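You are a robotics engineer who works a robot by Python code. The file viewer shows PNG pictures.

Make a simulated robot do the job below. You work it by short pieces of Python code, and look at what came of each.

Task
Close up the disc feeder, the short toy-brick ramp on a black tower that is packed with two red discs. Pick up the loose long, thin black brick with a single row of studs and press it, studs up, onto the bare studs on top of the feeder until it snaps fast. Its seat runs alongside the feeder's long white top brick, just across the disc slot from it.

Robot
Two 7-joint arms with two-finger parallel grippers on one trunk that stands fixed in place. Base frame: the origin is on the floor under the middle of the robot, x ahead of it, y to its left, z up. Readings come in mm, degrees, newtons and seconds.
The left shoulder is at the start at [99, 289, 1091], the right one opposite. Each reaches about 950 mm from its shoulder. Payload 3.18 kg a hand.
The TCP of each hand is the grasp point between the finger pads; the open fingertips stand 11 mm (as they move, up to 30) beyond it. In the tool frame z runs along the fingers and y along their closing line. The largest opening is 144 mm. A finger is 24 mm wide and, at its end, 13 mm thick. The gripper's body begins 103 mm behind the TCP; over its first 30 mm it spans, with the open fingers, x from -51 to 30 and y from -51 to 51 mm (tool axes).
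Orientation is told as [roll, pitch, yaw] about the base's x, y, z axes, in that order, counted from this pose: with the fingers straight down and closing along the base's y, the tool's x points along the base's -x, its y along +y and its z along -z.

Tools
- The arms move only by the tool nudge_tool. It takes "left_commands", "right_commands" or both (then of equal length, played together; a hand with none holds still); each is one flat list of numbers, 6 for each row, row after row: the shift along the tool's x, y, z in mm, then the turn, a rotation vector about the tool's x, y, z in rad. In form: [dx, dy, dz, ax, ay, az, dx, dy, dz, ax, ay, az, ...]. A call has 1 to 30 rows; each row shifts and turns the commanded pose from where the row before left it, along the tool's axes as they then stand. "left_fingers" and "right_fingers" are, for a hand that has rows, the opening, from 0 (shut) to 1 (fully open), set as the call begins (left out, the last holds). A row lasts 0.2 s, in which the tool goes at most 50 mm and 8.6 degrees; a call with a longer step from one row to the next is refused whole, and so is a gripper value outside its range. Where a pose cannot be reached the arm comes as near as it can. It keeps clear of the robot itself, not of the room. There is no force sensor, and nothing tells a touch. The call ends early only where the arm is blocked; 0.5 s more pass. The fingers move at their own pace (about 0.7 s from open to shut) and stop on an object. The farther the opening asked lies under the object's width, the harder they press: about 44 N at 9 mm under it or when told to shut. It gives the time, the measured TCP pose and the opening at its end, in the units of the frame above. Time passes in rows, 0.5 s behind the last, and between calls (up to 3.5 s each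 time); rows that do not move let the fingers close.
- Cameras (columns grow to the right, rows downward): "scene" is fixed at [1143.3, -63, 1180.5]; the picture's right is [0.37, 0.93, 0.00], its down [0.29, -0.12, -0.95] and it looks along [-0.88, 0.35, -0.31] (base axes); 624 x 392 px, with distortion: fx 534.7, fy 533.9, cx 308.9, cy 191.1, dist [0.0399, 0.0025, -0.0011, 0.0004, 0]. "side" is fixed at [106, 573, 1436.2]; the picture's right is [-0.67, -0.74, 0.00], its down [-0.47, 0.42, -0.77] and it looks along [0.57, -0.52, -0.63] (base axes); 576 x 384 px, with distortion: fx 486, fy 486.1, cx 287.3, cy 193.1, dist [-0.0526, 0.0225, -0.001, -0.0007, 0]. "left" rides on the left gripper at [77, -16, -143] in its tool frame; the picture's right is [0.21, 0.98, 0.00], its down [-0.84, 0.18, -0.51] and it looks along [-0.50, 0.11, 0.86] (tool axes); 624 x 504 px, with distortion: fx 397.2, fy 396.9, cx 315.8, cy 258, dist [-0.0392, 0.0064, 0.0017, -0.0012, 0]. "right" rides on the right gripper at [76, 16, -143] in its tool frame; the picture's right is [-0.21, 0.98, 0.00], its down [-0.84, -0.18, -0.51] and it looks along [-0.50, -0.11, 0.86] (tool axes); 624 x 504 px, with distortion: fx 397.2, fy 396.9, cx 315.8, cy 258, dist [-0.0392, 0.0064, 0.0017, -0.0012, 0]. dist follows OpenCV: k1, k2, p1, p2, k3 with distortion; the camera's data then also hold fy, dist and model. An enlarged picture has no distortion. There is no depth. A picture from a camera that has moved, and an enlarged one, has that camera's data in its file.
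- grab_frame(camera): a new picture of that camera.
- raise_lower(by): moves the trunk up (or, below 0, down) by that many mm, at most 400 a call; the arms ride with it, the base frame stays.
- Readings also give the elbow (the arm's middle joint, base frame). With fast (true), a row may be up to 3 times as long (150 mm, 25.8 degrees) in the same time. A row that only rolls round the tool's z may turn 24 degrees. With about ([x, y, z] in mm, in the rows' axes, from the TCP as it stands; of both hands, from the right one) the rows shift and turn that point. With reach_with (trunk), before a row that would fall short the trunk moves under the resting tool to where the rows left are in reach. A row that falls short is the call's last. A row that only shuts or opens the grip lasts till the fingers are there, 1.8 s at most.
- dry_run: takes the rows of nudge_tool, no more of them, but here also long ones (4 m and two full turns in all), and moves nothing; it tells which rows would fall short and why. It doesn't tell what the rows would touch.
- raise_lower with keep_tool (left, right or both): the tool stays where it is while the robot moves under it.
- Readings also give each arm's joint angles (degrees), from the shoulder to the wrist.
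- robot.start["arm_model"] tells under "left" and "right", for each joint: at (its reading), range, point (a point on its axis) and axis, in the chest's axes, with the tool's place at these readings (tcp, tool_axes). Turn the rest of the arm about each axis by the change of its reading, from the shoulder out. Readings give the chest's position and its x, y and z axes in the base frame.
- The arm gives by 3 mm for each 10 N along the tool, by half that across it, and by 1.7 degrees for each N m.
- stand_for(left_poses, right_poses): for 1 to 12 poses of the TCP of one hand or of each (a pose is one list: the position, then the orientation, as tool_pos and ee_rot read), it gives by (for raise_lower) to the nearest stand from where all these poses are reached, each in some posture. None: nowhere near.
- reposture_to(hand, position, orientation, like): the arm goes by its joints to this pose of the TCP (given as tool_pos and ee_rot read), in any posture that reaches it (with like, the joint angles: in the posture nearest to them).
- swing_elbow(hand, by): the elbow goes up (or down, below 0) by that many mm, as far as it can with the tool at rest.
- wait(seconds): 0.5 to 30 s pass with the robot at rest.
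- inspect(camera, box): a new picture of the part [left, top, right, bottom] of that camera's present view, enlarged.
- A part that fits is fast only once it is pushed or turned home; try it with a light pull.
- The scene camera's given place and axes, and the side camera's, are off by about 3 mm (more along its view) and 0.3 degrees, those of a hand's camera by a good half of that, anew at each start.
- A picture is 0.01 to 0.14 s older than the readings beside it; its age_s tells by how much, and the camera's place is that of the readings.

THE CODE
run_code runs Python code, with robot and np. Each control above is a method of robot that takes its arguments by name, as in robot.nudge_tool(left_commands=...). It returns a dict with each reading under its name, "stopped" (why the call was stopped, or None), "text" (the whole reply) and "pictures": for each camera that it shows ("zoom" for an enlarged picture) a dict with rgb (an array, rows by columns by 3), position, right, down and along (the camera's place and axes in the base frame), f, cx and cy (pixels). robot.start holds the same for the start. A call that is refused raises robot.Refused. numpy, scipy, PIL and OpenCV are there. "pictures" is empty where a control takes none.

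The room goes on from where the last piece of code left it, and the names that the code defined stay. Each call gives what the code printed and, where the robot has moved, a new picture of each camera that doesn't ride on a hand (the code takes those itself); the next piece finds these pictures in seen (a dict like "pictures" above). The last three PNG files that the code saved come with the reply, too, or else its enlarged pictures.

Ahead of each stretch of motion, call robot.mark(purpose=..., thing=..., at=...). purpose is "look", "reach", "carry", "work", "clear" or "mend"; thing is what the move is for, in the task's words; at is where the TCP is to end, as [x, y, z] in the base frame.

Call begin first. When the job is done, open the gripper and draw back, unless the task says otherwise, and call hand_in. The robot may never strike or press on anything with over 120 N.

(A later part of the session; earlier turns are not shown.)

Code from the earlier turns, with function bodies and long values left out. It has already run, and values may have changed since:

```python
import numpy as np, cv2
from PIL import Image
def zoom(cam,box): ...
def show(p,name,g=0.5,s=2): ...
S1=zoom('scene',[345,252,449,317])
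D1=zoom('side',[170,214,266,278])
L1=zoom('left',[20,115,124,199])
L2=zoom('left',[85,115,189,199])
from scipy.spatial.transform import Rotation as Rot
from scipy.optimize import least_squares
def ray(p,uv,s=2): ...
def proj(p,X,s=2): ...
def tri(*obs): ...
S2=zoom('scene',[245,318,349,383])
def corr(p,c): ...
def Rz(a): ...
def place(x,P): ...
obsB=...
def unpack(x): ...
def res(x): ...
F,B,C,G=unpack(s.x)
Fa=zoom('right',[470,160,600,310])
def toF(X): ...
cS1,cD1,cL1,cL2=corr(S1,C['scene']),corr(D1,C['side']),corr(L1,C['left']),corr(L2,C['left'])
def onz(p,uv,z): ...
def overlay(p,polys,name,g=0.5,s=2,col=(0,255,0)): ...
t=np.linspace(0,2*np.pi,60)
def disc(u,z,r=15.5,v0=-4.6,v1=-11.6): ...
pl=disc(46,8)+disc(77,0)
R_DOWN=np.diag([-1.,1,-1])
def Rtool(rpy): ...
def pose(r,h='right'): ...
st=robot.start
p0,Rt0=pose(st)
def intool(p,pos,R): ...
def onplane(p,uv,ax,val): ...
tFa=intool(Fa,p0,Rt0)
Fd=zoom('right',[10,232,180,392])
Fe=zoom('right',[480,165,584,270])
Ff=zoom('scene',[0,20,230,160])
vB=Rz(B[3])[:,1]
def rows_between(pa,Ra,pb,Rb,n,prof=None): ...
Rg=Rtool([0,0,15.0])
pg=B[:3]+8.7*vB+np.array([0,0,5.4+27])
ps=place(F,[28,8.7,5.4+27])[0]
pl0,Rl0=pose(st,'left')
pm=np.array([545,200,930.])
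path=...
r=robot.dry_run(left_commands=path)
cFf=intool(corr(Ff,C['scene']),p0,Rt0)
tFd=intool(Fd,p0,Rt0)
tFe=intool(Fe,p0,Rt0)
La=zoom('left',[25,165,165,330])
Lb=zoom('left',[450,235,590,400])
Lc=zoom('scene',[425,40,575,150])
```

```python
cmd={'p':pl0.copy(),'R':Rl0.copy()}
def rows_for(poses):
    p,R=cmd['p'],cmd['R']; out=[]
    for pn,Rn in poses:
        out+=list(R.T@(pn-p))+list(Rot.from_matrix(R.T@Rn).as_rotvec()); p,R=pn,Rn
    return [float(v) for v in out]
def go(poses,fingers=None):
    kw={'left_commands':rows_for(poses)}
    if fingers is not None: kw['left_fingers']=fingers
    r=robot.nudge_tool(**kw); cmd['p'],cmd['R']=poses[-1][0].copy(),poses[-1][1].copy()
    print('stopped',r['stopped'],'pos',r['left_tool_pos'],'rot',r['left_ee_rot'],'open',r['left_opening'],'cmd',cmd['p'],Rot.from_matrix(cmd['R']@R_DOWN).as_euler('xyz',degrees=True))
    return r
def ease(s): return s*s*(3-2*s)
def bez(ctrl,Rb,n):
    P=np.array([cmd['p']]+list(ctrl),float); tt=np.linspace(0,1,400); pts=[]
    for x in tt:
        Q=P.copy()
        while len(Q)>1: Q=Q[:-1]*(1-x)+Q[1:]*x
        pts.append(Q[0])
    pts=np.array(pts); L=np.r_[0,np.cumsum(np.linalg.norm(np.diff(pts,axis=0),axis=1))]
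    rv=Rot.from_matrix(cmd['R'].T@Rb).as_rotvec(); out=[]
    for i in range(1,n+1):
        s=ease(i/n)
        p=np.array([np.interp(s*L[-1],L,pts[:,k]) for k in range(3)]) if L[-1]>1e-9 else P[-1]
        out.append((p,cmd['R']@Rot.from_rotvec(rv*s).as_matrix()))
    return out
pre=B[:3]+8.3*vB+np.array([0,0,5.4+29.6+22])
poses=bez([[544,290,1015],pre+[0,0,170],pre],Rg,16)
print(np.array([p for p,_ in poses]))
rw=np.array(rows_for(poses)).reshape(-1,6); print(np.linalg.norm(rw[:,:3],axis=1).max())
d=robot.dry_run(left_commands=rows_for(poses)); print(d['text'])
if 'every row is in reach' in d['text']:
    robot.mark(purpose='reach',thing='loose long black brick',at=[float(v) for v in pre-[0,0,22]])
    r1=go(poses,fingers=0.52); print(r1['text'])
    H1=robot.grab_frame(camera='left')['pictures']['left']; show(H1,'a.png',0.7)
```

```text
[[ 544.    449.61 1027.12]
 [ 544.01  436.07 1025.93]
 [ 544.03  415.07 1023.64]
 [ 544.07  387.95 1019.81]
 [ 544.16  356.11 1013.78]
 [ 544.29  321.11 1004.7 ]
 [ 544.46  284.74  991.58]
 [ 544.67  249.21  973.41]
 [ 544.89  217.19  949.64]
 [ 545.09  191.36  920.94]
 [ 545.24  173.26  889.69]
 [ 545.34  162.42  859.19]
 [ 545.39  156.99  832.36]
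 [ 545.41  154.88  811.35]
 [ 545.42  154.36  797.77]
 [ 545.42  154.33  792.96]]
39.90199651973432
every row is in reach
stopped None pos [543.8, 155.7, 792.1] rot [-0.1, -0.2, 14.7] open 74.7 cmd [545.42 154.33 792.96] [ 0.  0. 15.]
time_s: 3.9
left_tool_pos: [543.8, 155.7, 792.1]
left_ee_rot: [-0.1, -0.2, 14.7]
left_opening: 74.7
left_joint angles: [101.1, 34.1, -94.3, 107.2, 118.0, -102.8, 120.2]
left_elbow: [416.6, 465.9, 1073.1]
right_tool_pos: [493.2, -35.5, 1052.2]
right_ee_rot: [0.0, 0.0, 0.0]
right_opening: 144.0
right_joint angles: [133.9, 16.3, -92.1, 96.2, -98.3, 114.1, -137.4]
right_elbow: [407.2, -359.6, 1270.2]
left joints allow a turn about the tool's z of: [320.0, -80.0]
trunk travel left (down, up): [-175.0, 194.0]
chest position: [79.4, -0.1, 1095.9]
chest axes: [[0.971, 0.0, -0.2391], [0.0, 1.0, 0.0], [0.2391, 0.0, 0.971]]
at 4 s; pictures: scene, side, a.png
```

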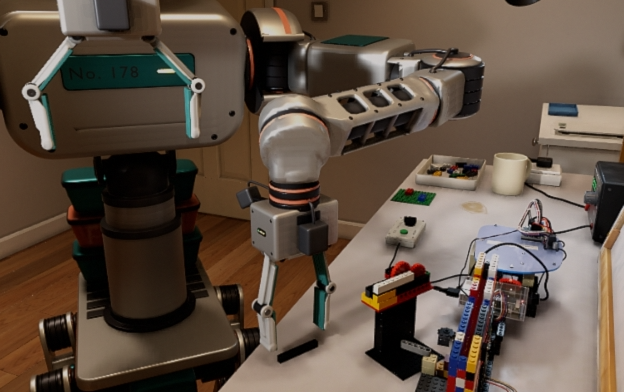

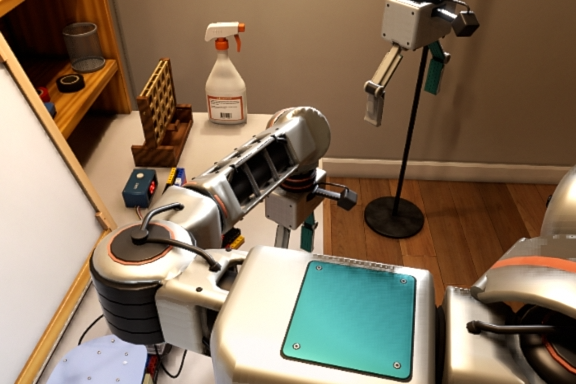

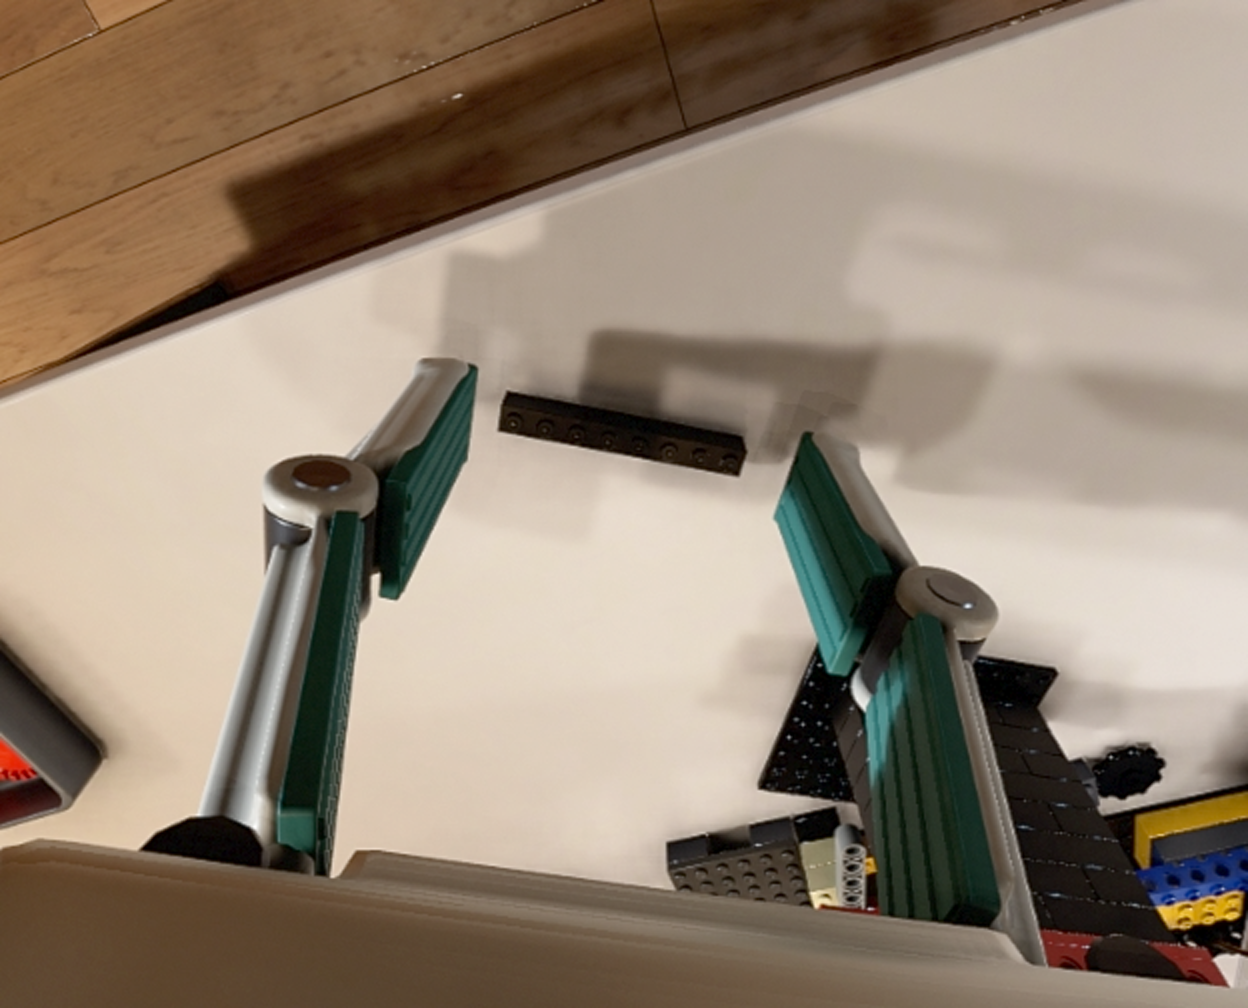

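```python
Ha=zoom('left',[200,170,304,254]); Hb=zoom('left',[325,190,429,274]); Sa=zoom('scene',[240,305,344,370])
show(Ha,'a.png',0.45); show(Hb,'b.png',0.45); show(Sa,'c.png',0.5)
print({a:b for a,b in Ha.items() if a!='rgb'})
p1,Rl1=pose(r1,'left')
np.set_printoptions(precision=4)
for P,pp,RR in ((Ha,p1,Rl1),(La,pl0,Rl0)):
    q=intool(P,pp,RR); print({k:q[k] for k in ('position','right','down','along')})
np.set_printoptions(precision=2)
```

```text
{'position': array([473.9, 119.7, 933.6]), 'right': array([-0.45,  0.89,  0.  ]), 'down': array([0.77, 0.39, 0.51]), 'along': array([ 0.46,  0.23, -0.86]), 'f': 2360.9, 'cx': 692.7, 'cy': 526.8, 'age_s': 0.11}
{'position': array([  76.2529,  -17.3314, -141.737 ]), 'right': array([ 0.2088,  0.978 , -0.0025]), 'down': array([-0.8425,  0.1785, -0.5082]), 'along': array([-0.4966,  0.1082,  0.8613])}
{'position': array([  78.1289,  -16.7104, -141.3711]), 'right': array([ 0.2093,  0.9779, -0.002 ]), 'down': array([-0.8418,  0.1791, -0.5092]), 'along': array([-0.4975,  0.1083,  0.8606])}
at 4 s; pictures: a.png, b.png, c.png
```

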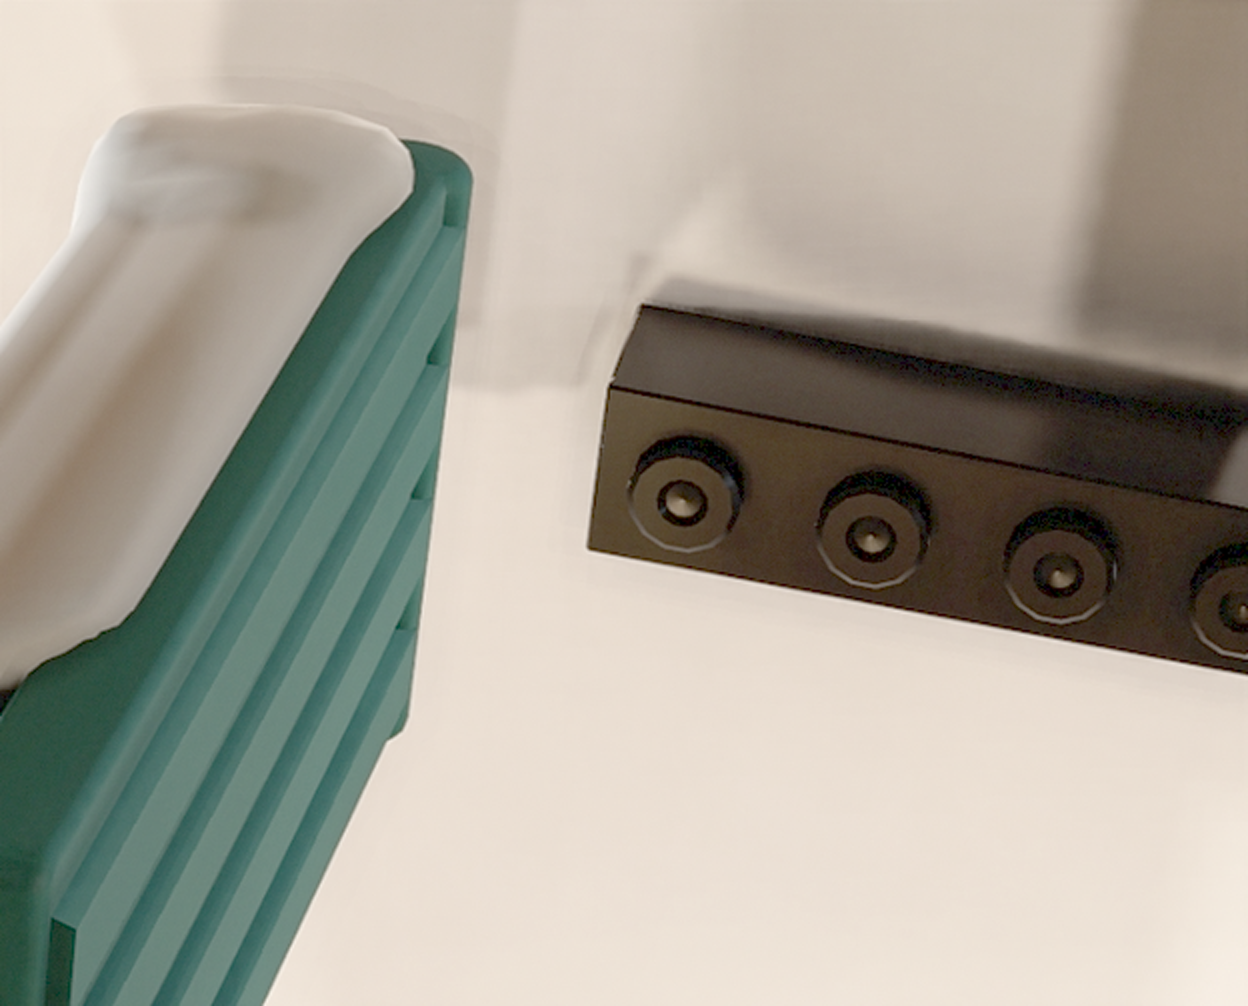

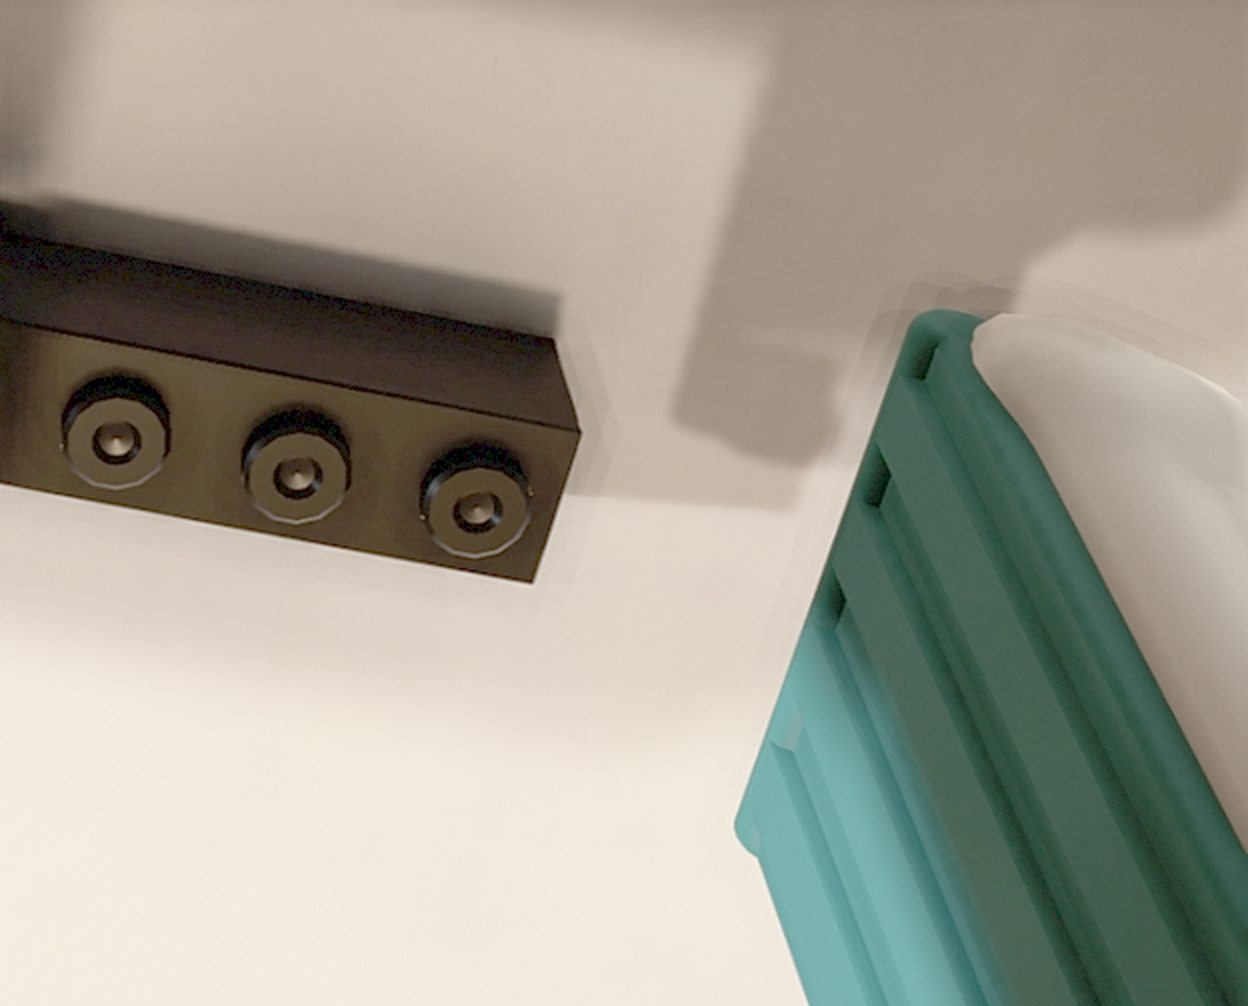

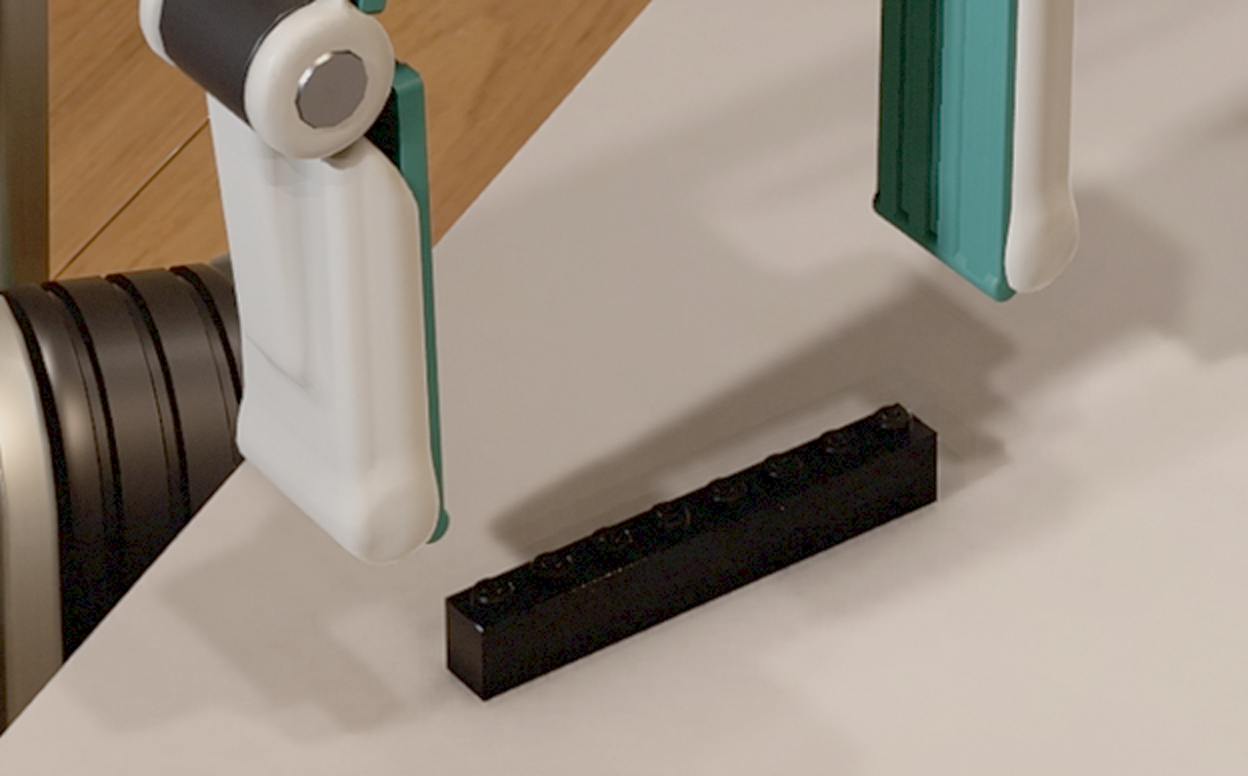

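```python
def pnp(obs,x0,prior=None):
    # pose (t,rotvec deg) of a model seen in pictures
    def f(x):
        R=Rot.from_rotvec(np.radians(x[3:])).as_matrix()@x0[1]
        r=np.concatenate([proj(p,R@np.array(P,float)+x0[0]+x[:3])[0]-uv for p,P,uv in obs])
        return r if prior is None else np.r_[r,x/np.array(prior)]
    s=least_squares(f,np.zeros(6),loss='soft_l1'); x=s.x
    return x0[0]+x[:3],Rot.from_rotvec(np.radians(x[3:])).as_matrix()@x0[1],s
def eul(R): return Rot.from_matrix(R).as_euler('xyz',degrees=True)
a=31.9;b=3.9
oH=[(Ha,(-a,b,0),(641,305)),(Ha,(-a,b,9.6),(610,385)),(Ha,(-a,-b,9.6),(587,549)),(Ha,(-28,0,11.3),(683,503)),(Ha,(-20,0,11.3),(872,539)),(Ha,(-12,0,11.3),(1059,575)),
 (Hb,(a,b,0),(553,338)),(Hb,(a,b,9.6),(581,431)),(Hb,(a,-b,9.6),(533,583)),(Hb,(28,0,11.3),(477,512)),(Hb,(20,0,11.3),(297,477)),(Hb,(12,0,11.3),(116,441))]
tB,RB,s=pnp(oH,(B[:3],Rz(B[3])),[50,50,50,.3,.3,10]); print(tB,eul(RB),s.fun)
cSa=corr(Sa,C['scene'])
oS=[(cSa,(-a,b,9.6),(446,599)),(cSa,(-a,b,0),(448,670)),(cSa,(-a,-b,0),(485,701)),(cSa,(a,-b,0),(937,501)),(cSa,(a,-b,9.6),(938,432))]
tS,RS,s=pnp(oS,(B[:3],Rz(B[3])),[2,2,2,.1,.1,.2]); print(tS,eul(RS),s.fun)
bHa,bHb,bSa=intool(Ha,tB,RB),intool(Hb,tB,RB),intool(cSa,tS,RS)
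print('-y,-x',tri((bHa,(385,712)),(bSa,(434,526))))
print('+y,-x',tri((bHb,(760,828)),(bSa,(1003,286))))
print('+y,+x',tri((bHb,(940,345)),(bSa,(886,203))))
print('tool (read) in brick frame',RB.T@(p1-tB),' cmd',RB.T@(cmd['p']-tB))
```

```text
[552.96 157.16 739.56] [ -0.33   0.01 104.79] [-0.46 -4.36 -0.29  0.02 -0.28  2.87  1.62  0.08  0.72  0.1   0.23 -0.17  1.84 -0.07  1.   -0.23 -0.42  4.1  -1.86 -1.32 -0.87 -0.61 -0.39  0.82 -0.01  0.01
  0.07  0.24 -1.07 -0.02]
[552.93 156.7  735.79] [ -0.    -0.05 105.11] [-0.22 -2.17 -0.67 -0.6   0.94  2.85  0.3   1.07 -0.21 -0.24 -0.25  0.11 -0.09  0.45  0.08  0.58]
-y,-x (array([-37.93,  -4.3 ,  26.04]), array([0.53, 0.53]))
+y,-x (array([40.18, -4.96, 26.34]), array([0.36, 0.36]))
+y,+x (array([40.36, 17.54, 26.21]), array([0.14, 0.14]))
tool (read) in brick frame [ 0.91  8.93 52.59]  cmd [-0.83  7.71 53.45]
at 4 s; pictures: none, as the robot has not moved
```

```python
def fitdims(x):
    a_,b_,h_,sh_=x[6:10]; R=Rot.from_rotvec(np.radians(x[3:6])).as_matrix()@Rz(105); r=[]
    def M(P): return np.array([np.sign(P[0])*a_ if abs(P[0])>31 else P[0], np.sign(P[1])*b_, {0:0,9.6:h_,11.3:h_+sh_}[P[2]]])
    for p,P,uv in oH: r+=list(proj(p,R@M(P)+x[:3])[0]-uv)
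    for p,P,uv in oS: r+=list(proj(p,Rz(x[13])@M(P)+x[10:13])[0]-uv)
    for p,P,uv in [(cS2,P,uv) for c,p,P,uv in obsB if c=='scene']: r+=list(proj(p,Rz(x[13])@M(P)+x[10:13])[0]-uv)
    r+=list(x[3:5]/.3)
    return np.array(r)
cS2=corr(S2,C['scene'])
s=least_squares(fitdims,np.r_[tB,0,0,0,31.9,3.9,9.6,1.7,tS,105]); print(s.x,s.fun)
xd=s.x; tB=xd[:3]; RB=Rot.from_rotvec(np.radians(xd[3:6])).as_matrix()@Rz(105); tS=xd[10:13]; RS=Rz(xd[13])
bHa,bHb,bSa=intool(Ha,tB,RB),intool(Hb,tB,RB),intool(cSa,tS,RS)
print('-y,-x',tri((bHa,(385,712)),(bSa,(434,526))))
print('+y,-x',tri((bHb,(760,828)),(bSa,(1003,286))))
print('+y,+x',tri((bHb,(940,345)),(bSa,(886,203))))
print('tool (read) in brick frame',RB.T@(p1-tB),' cmd',RB.T@(cmd['p']-tB))
def padbox(uc,vc,zt,o,w=11.5,th=3.5):
    out=[]
    for sg in (-1,1):
        y=uc+sg*o/2
        out.append(np.array([[y,vc-w,zt+58],[y,vc-w,zt],[y,vc+w,zt],[y,vc+w,zt+58]]))
        out.append(np.array([[y,vc-w,zt],[y+sg*th,vc-w,zt],[y+sg*th,vc+w,zt],[y,vc+w,zt]]))
    return out
pb=padbox(1.1,6.5,24.6,74.7)
overlay(bHa,pb,'a.png');overlay(bHb,pb,'b.png');overlay(bSa,pb,'c.png')
```

```text
[552.75 157.07 740.08  -0.    -0.21  -0.19  31.81   3.79   9.33   1.88 554.94 155.93 737.35 105.14] [-0.9  -1.52  0.19  1.16  0.92 -0.56  0.05  0.38 -0.36  0.37 -0.38  0.06  1.17  1.75 -0.42 -0.42 -0.49 -0.39 -0.33 -1.28  0.25 -0.52  0.32  0.95 -0.01 -0.24
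 -0.56 -0.48  0.11  2.1  -0.35  0.48 -0.83  0.94  0.1  -0.93  0.55 -2.08  0.27  1.55  0.39 -0.33 -0.09  0.04  0.4  -1.05 -0.01 -0.69]
-y,-x (array([-37.83,  -4.26,  25.88]), array([0.5, 0.5]))
+y,-x (array([40.08, -4.94, 26.22]), array([0.35, 0.35]))
+y,+x (array([40.27, 17.52, 26.06]), array([0.15, 0.15]))
tool (read) in brick frame [ 0.91  8.82 52.06]  cmd [-0.83  7.61 52.91]
at 4 s; pictures: a.png, b.png, c.png
```

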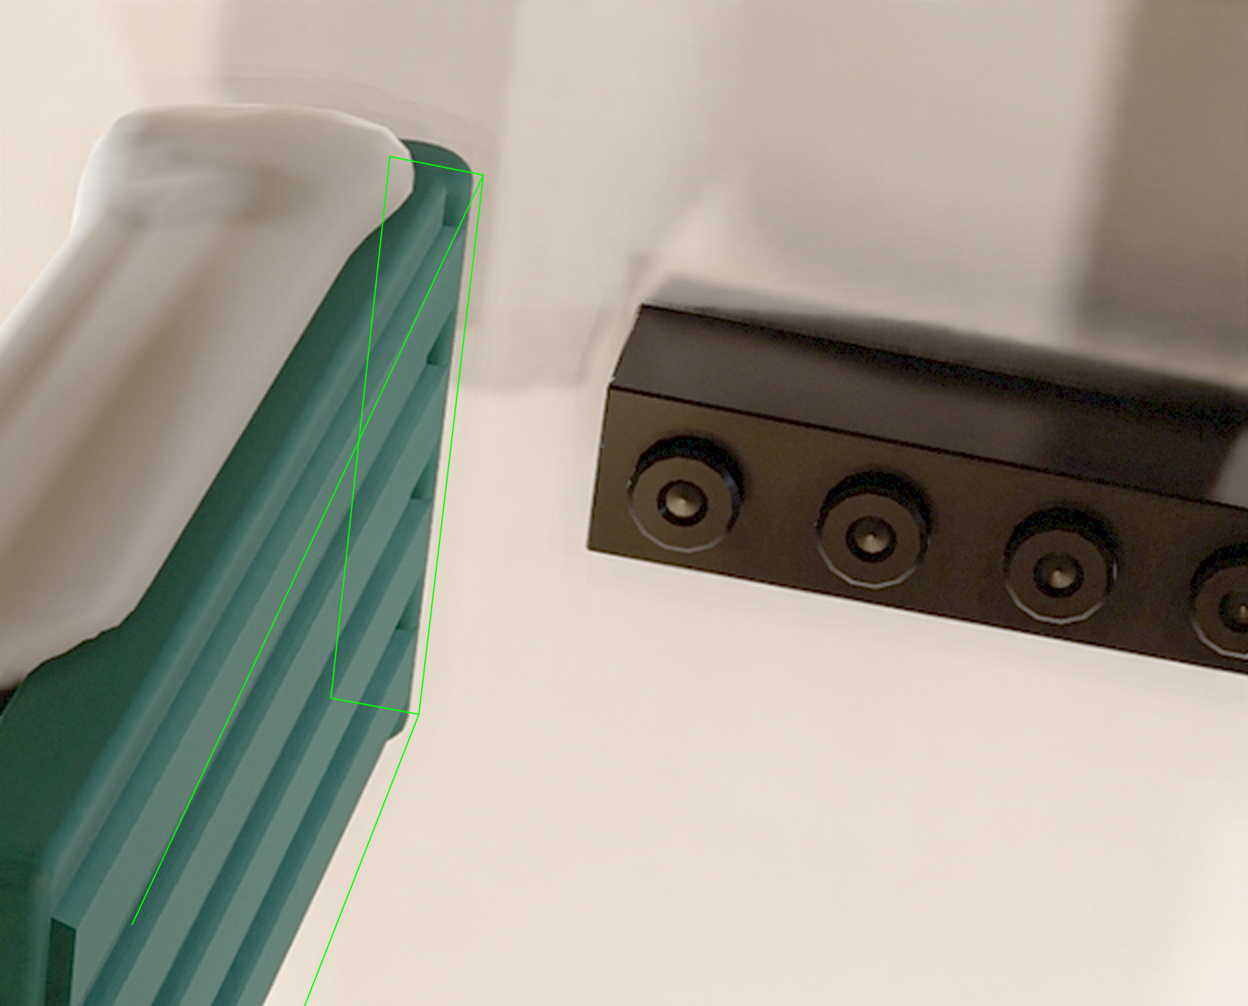

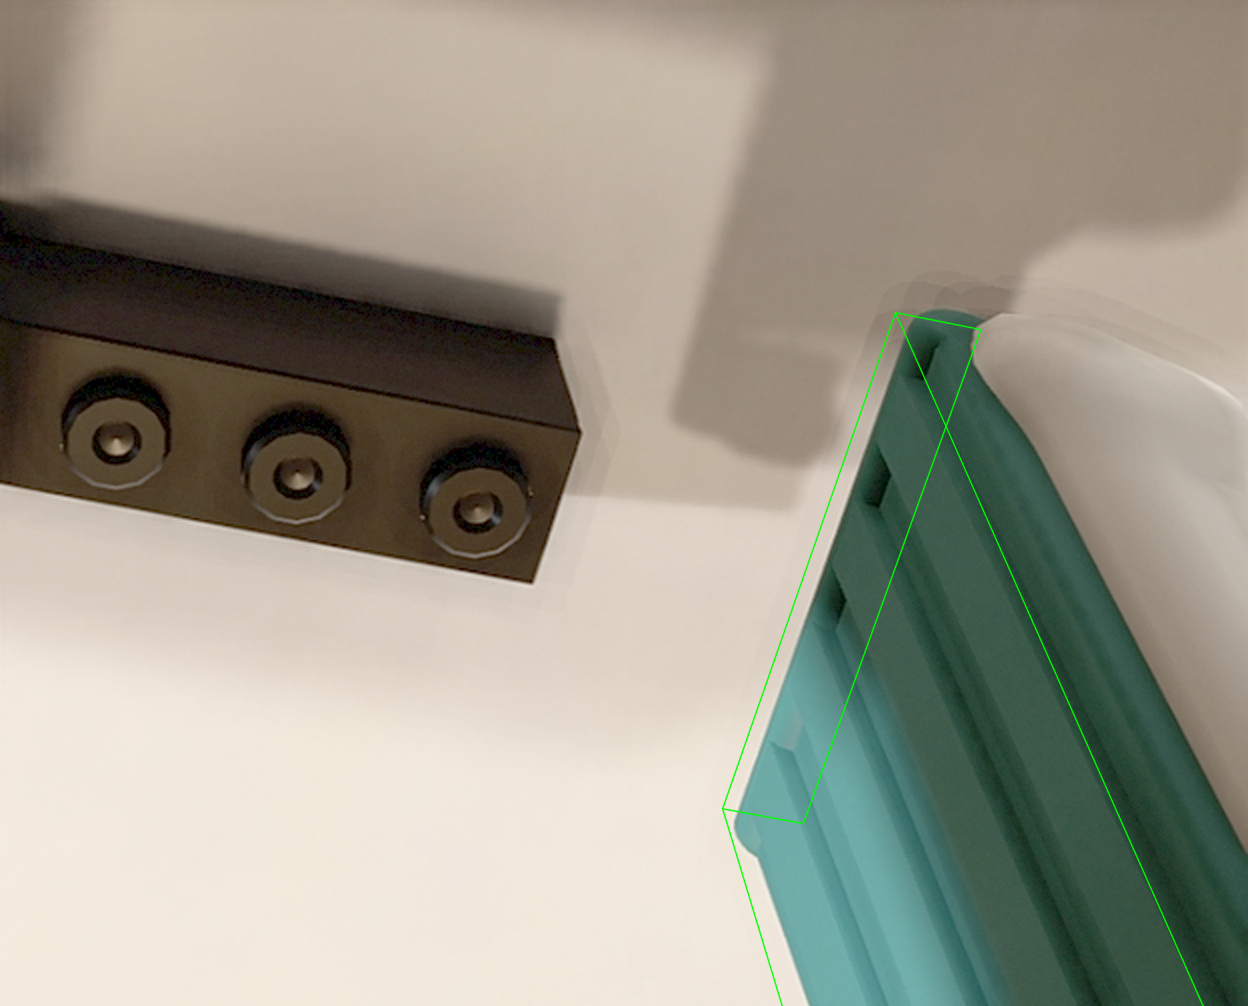

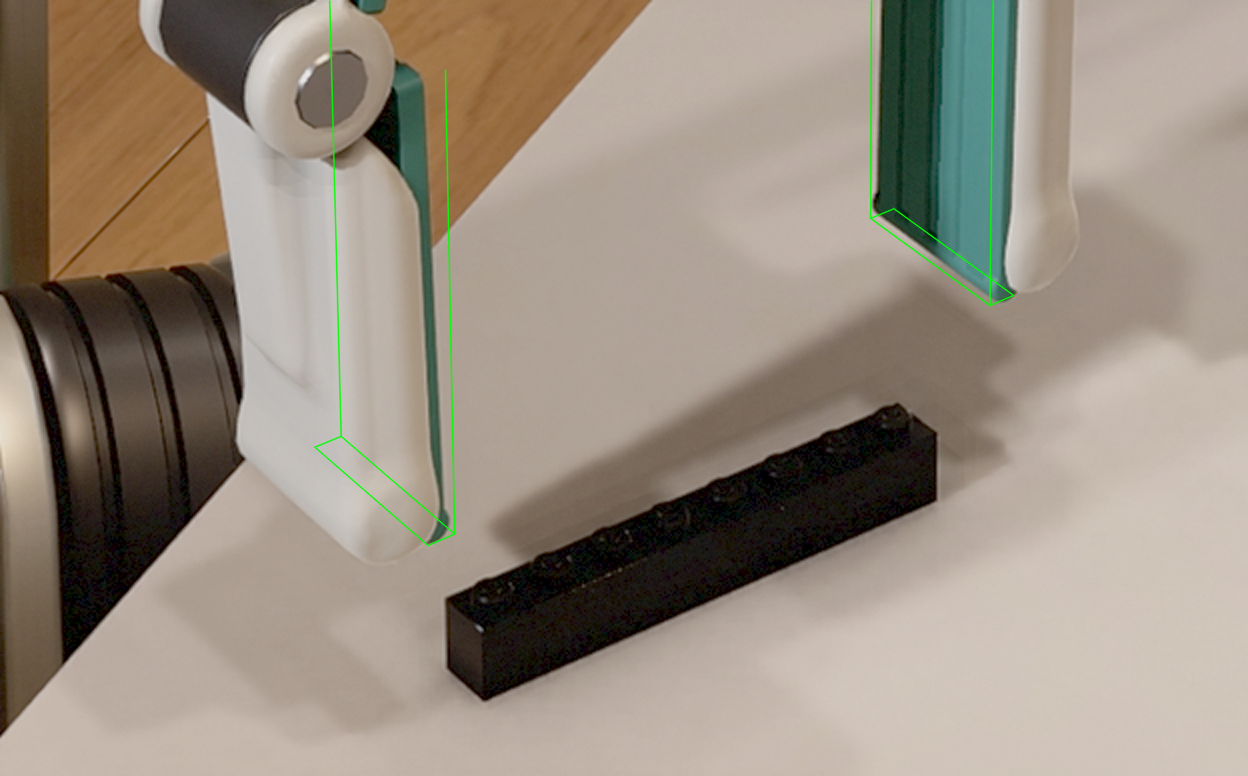

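```python
uB=Rz(105)[:,0]; vB=Rz(105)[:,1]; Z=np.array([0,0,1.])
tgt=cmd['p']-1.1*uB+2.0*vB-18.3*Z
robot.mark(purpose='reach',thing='loose long black brick',at=[float(v) for v in tgt])
r2=go(bez([tgt+8*Z,tgt],Rtool([0,0,15.2]),4))
Ha2=zoom('left',[200,170,304,254]); Hb2=zoom('left',[325,190,429,274]); Sa2=zoom('scene',[240,305,344,370])
show(Ha2,'a.png',0.45); show(Hb2,'b.png',0.45); show(Sa2,'c.png',0.5)
```

```text
stopped None pos [544.3, 151.9, 773.2] rot [0.0, -0.2, 15.3] open 74.7 cmd [543.77 152.74 774.66] [ 0.   0.  15.2]
at 5 s; pictures: scene, side, a.png, b.png, c.png
```

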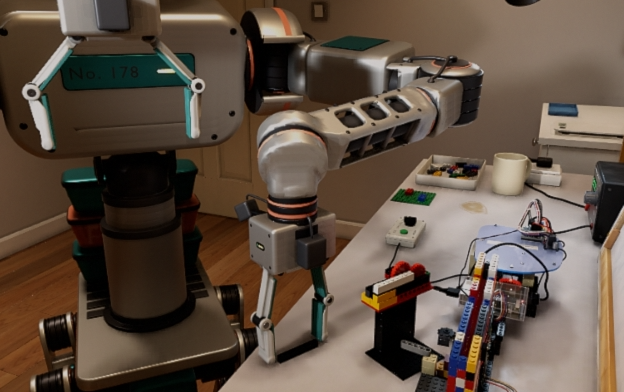

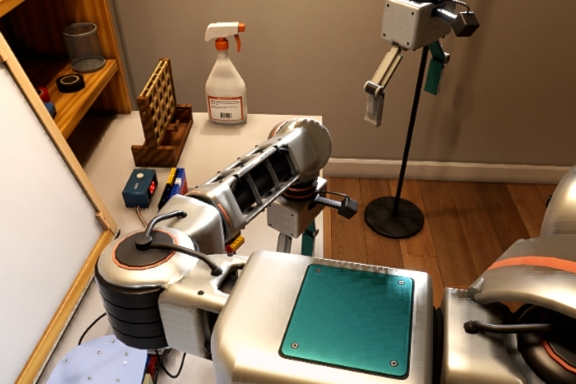

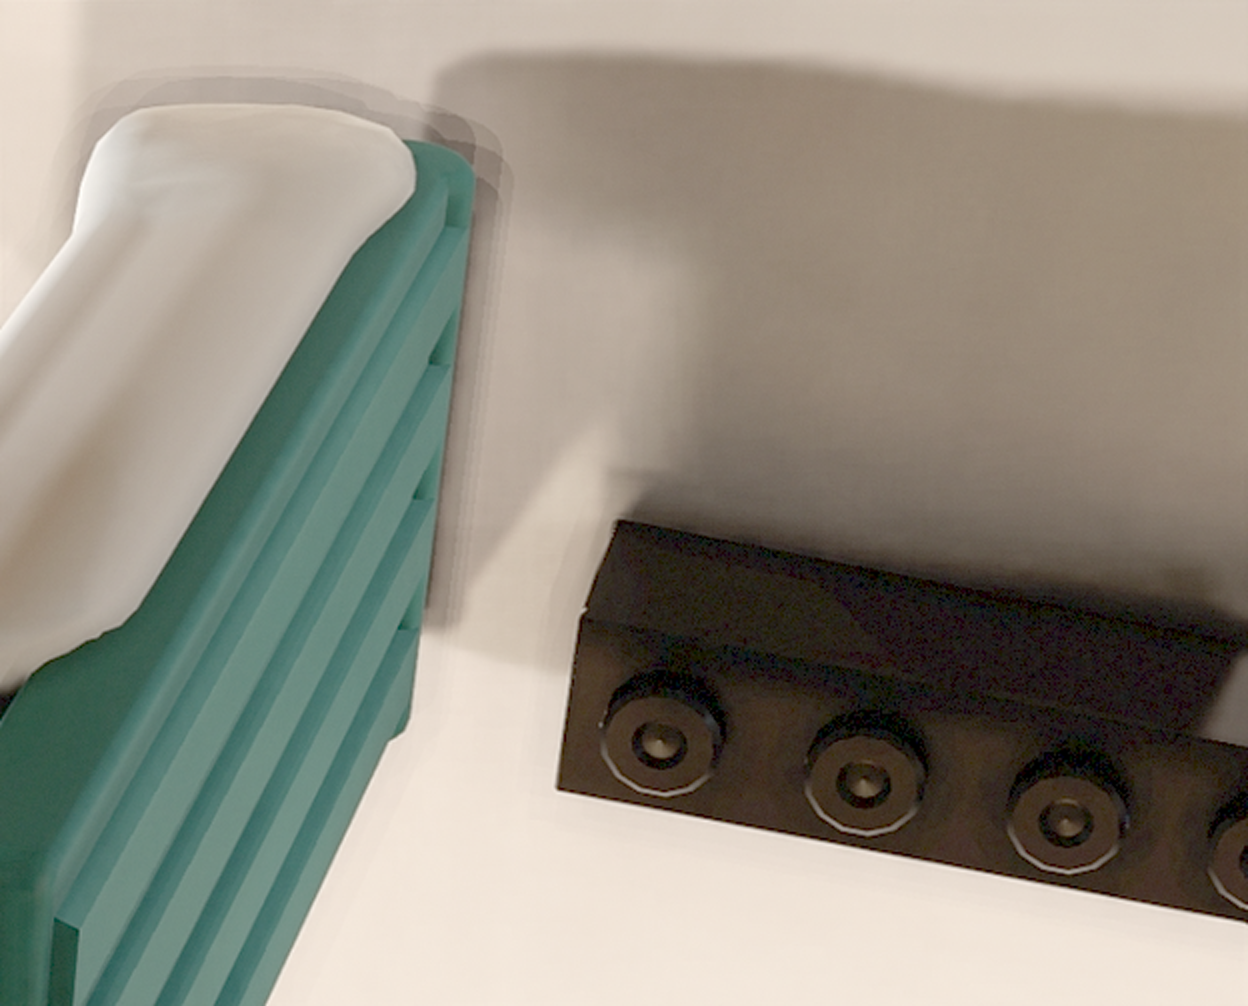

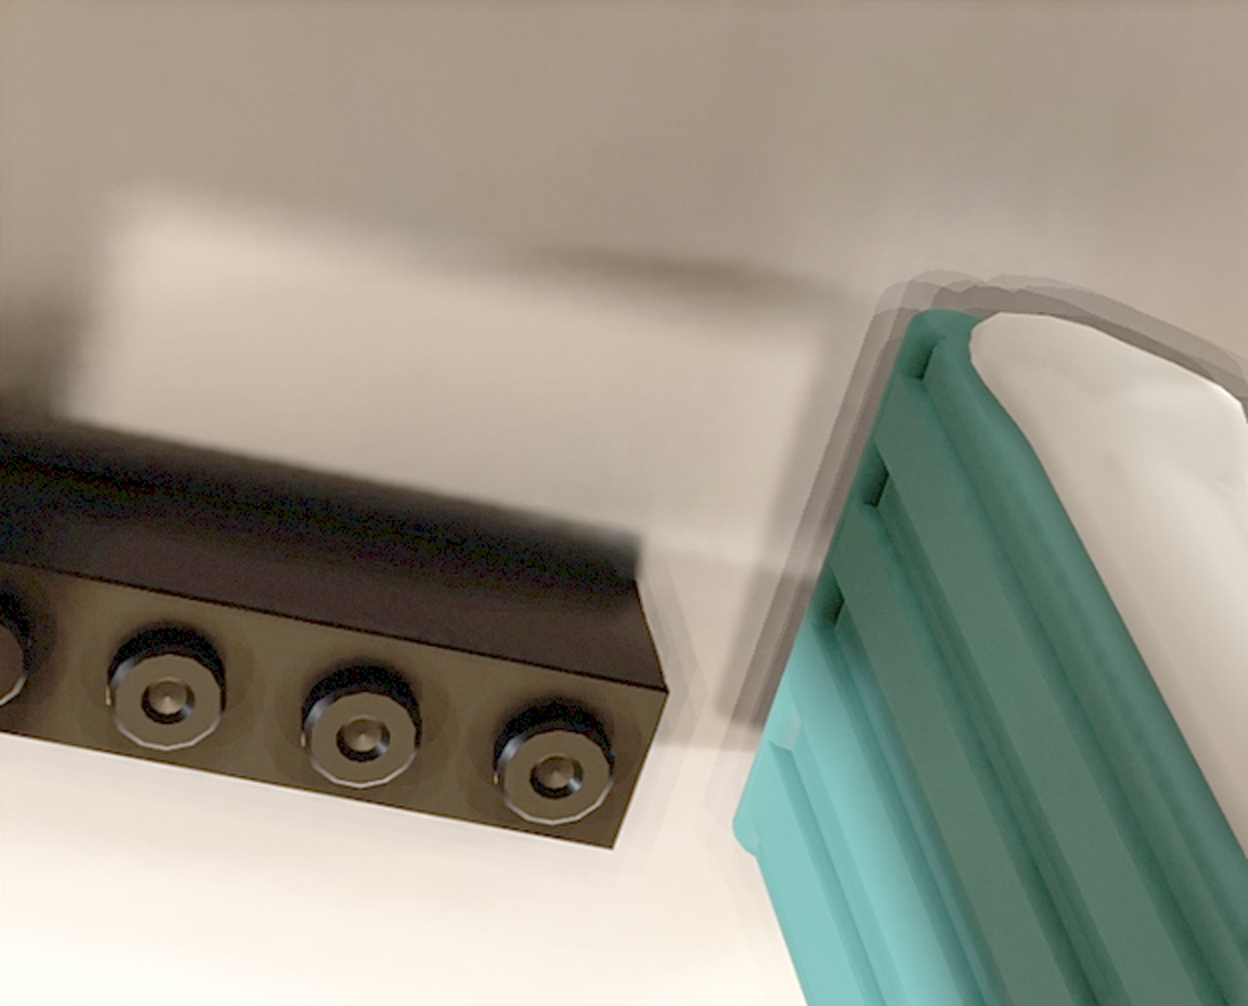

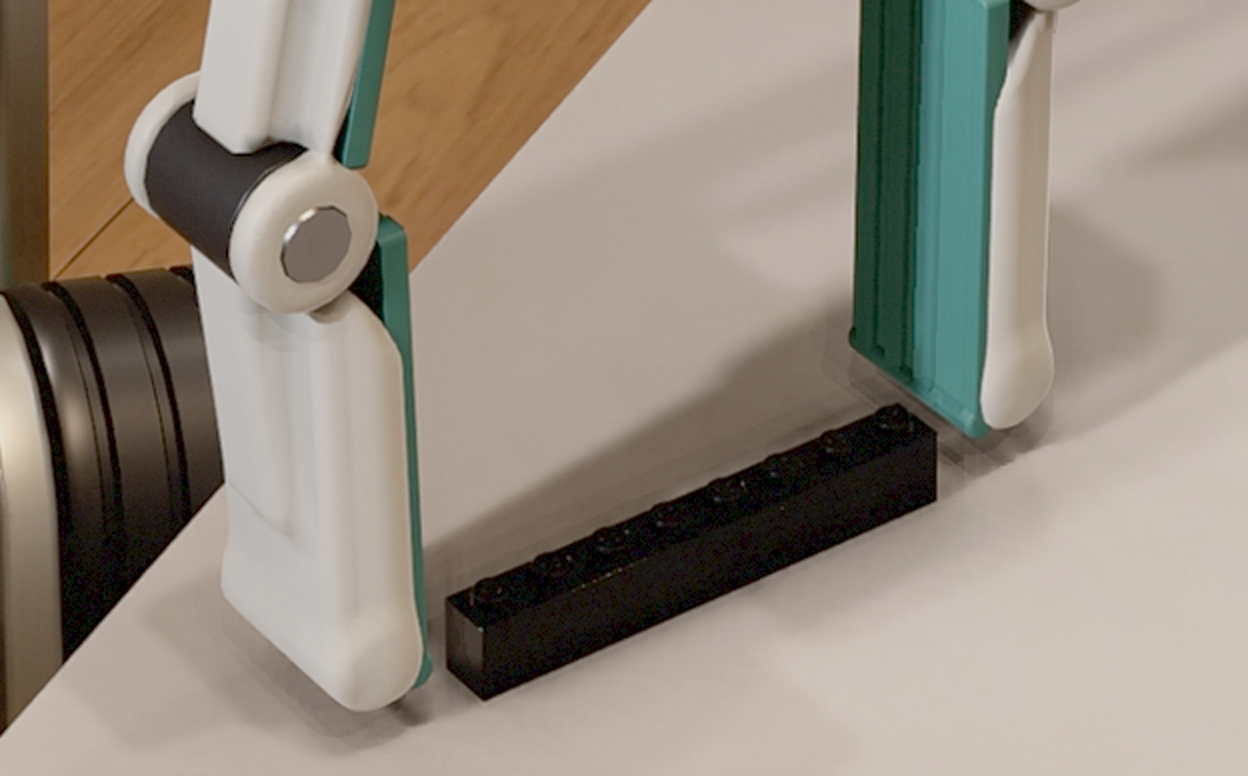

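```python
a,b,h,shh=31.8,3.8,9.4,11.25
oH2=[(Ha2,(-a,b,0),(617,520)),(Ha2,(-a,b,h),(583,612)),(Ha2,(-a,-b,h),(556,789)),(Ha2,(-28,0,shh),(659,745)),(Ha2,(-20,0,shh),(864,784)),(Ha2,(-12,0,shh),(1066,823)),
 (Hb2,(a,b,h),(669,691)),(Hb2,(a,-b,h),(613,850)),(Hb2,(28,0,shh),(554,776)),(Hb2,(20,0,shh),(361,738)),(Hb2,(12,0,shh),(167,700))]
tB2,RB2,s=pnp(oH2,(tB,Rz(105)),[50,50,50,.3,.3,10]); print(tB2,eul(RB2),s.fun)
bHa2,bHb2,bSa2=intool(Ha2,tB2,RB2),intool(Hb2,tB2,RB2),intool(corr(Sa2,C['scene']),tS,RS)
print('-y,-x',tri((bHa2,(386,712)),(bSa2,(417,670))))
print('+y,-x',tri((bHb2,(759,828)),(bSa2,(976,423))))
print('+y,+x',tri((bHb2,(939,345)),(bSa2,(862,338))))
pb=padbox(0,8.6,6.3,75.6,w=11.8)
overlay(bHa2,pb,'a.png');overlay(bHb2,pb,'b.png');overlay(bSa2,pb,'c.png')
```

```text
[553.75 155.95 738.51] [ -0.37  -0.16 104.91] [-0.22 -1.18 -0.83  5.69  0.99 -0.    0.76 -0.78 -0.35 -0.15 -0.34  0.11 -1.31 -0.58 -0.3  -0.18  1.01  0.07  0.85  0.53 -0.08  0.64  0.02 -0.02 -0.03  0.83
 -1.07 -0.01]
-y,-x (array([-39.5 ,  -2.8 ,   7.17]), array([0.51, 0.51]))
+y,-x (array([38.18, -2.72,  7.35]), array([0.21, 0.21]))
+y,+x (array([38.36, 19.61,  7.14]), array([0.12, 0.12]))
at 5 s; pictures: a.png, b.png, c.png
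```

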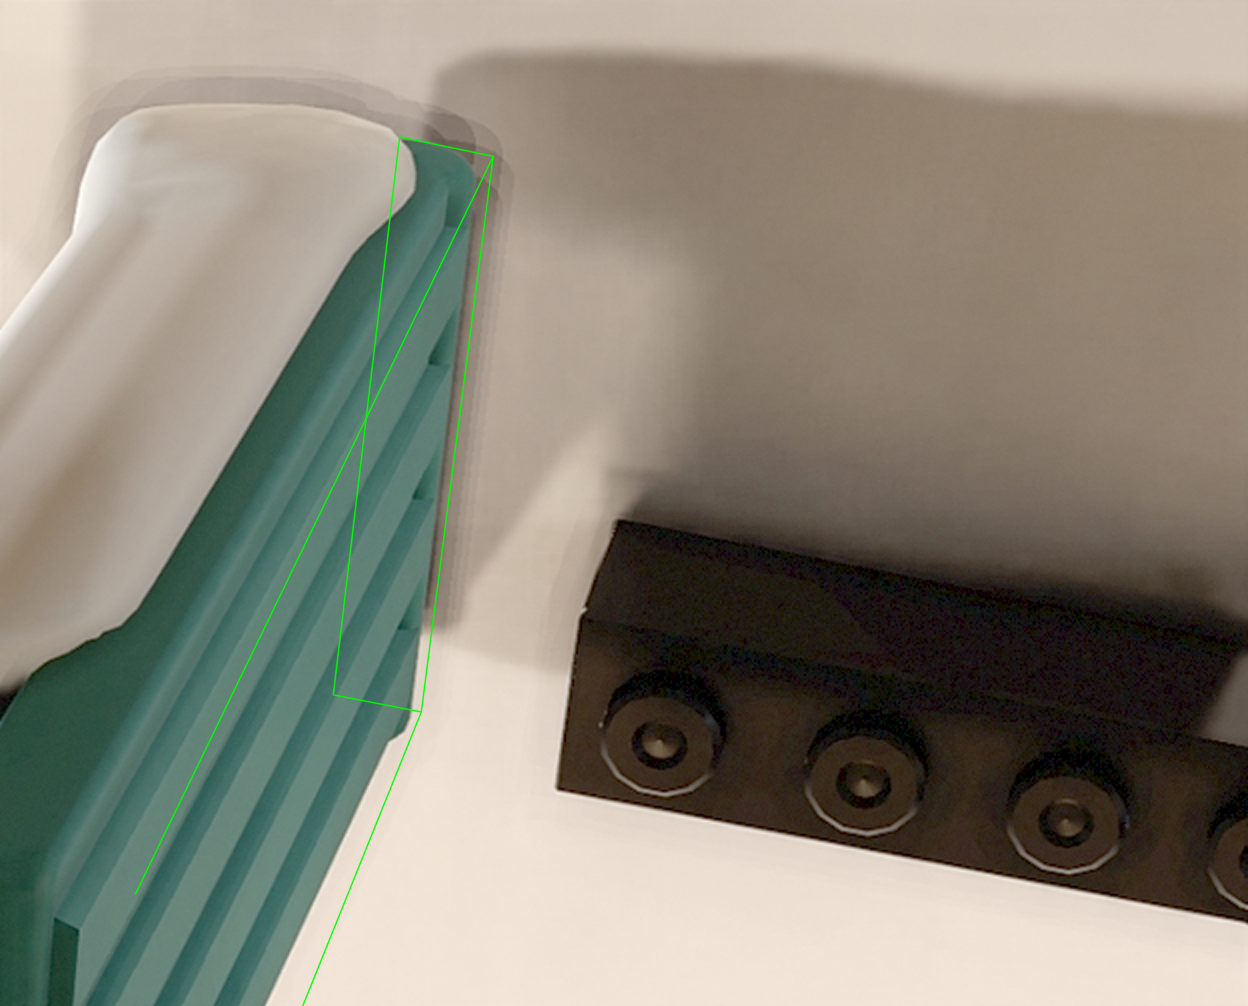

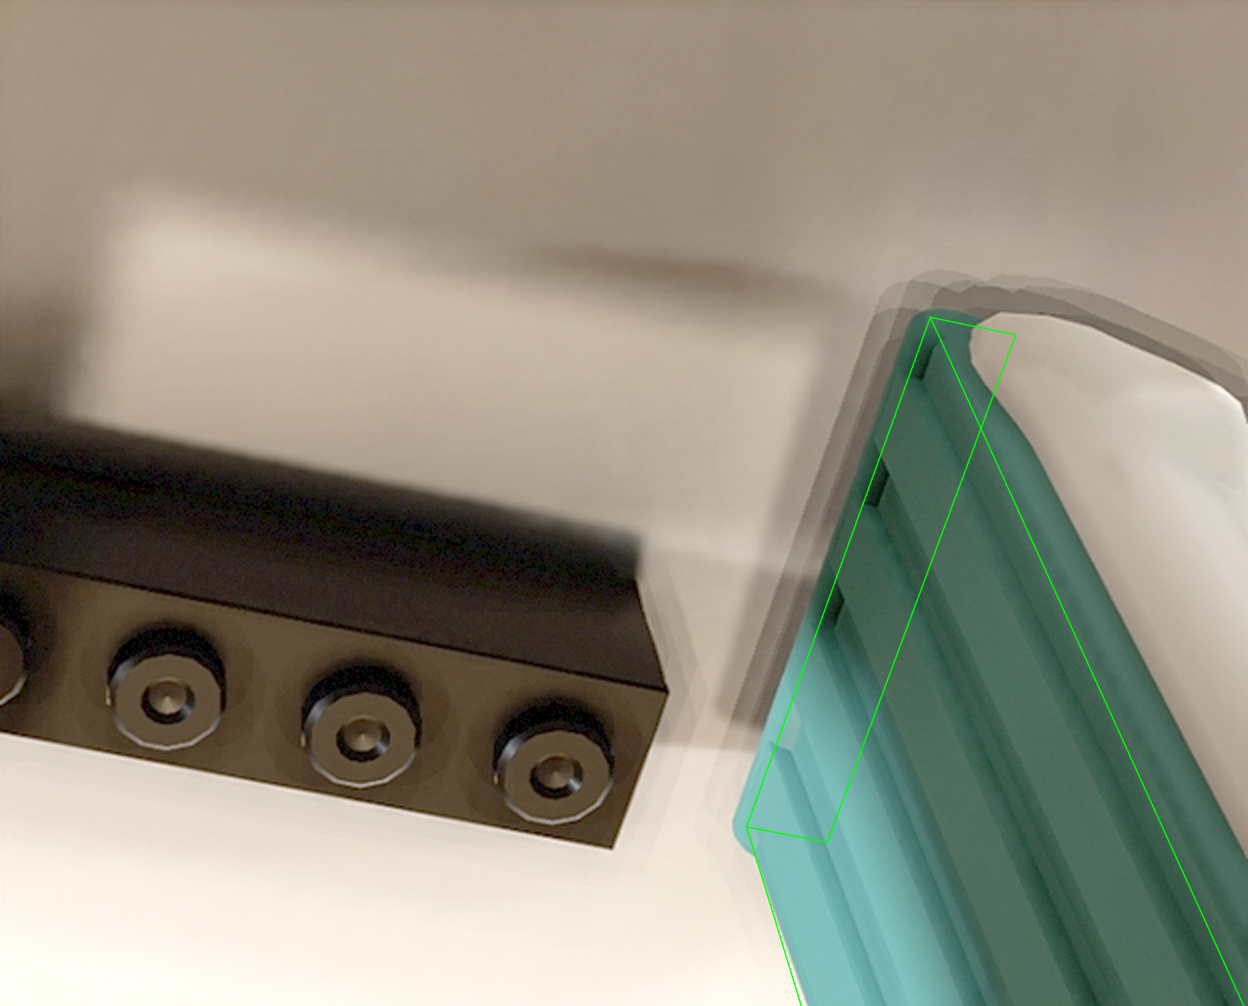

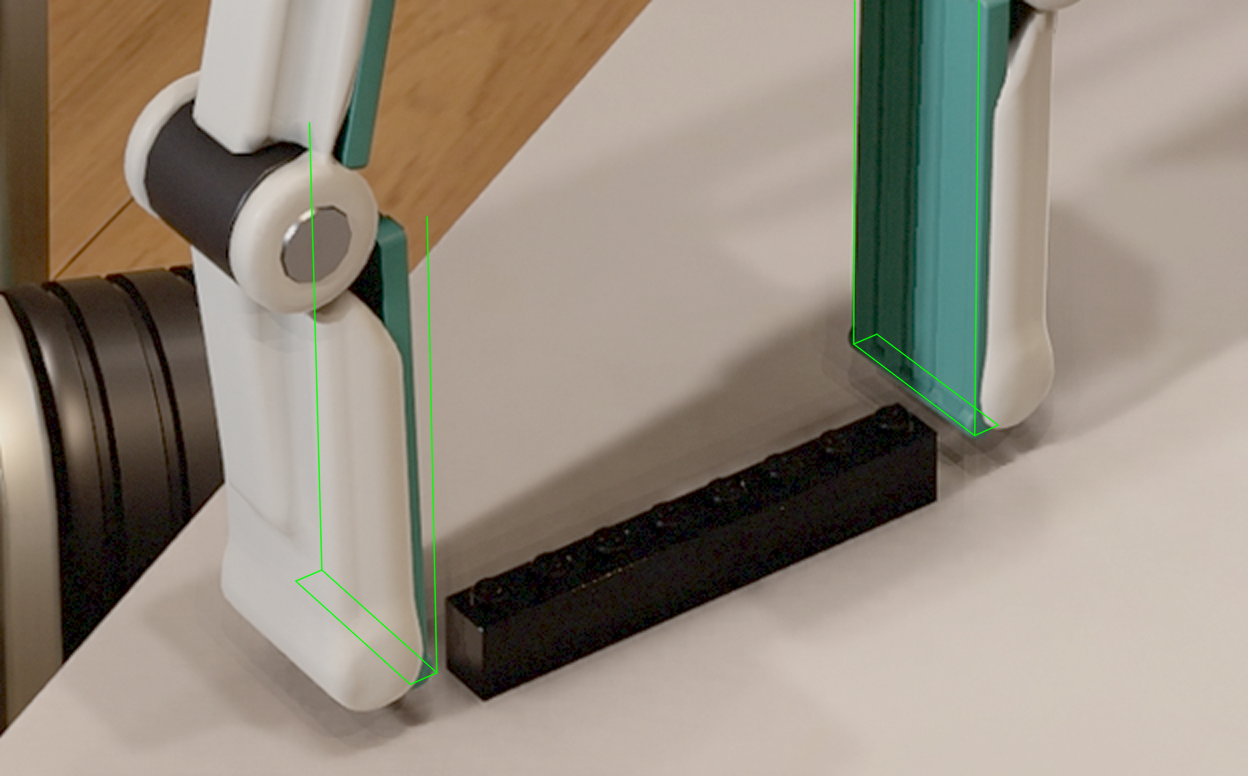

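```python
tgt=cmd['p']+0.6*uB+0.3*vB+0.65*Z
robot.mark(purpose='reach',thing='loose long black brick',at=[float(v) for v in tgt])
go([(tgt,cmd['R'])])
r3=go([(tgt,cmd['R'])]*3,fingers=0.36)
Ha3=zoom('left',[215,175,319,259]); Hb3=zoom('left',[315,195,419,279]); Sa3=zoom('scene',[240,305,344,370])
show(Ha3,'a.png',0.45); show(Hb3,'b.png',0.45); show(Sa3,'c.png',0.5)
```

```text
stopped None pos [542.3, 153.6, 773.2] rot [0.0, -0.2, 15.3] open 74.7 cmd [543.33 153.25 775.31] [ 0.   0.  15.2]
stopped None pos [542.3, 153.6, 773.3] rot [0.0, -0.2, 15.3] open 63.7 cmd [543.33 153.25 775.31] [ 0.   0.  15.2]
at 7 s; pictures: scene, side, a.png, b.png, c.png
```

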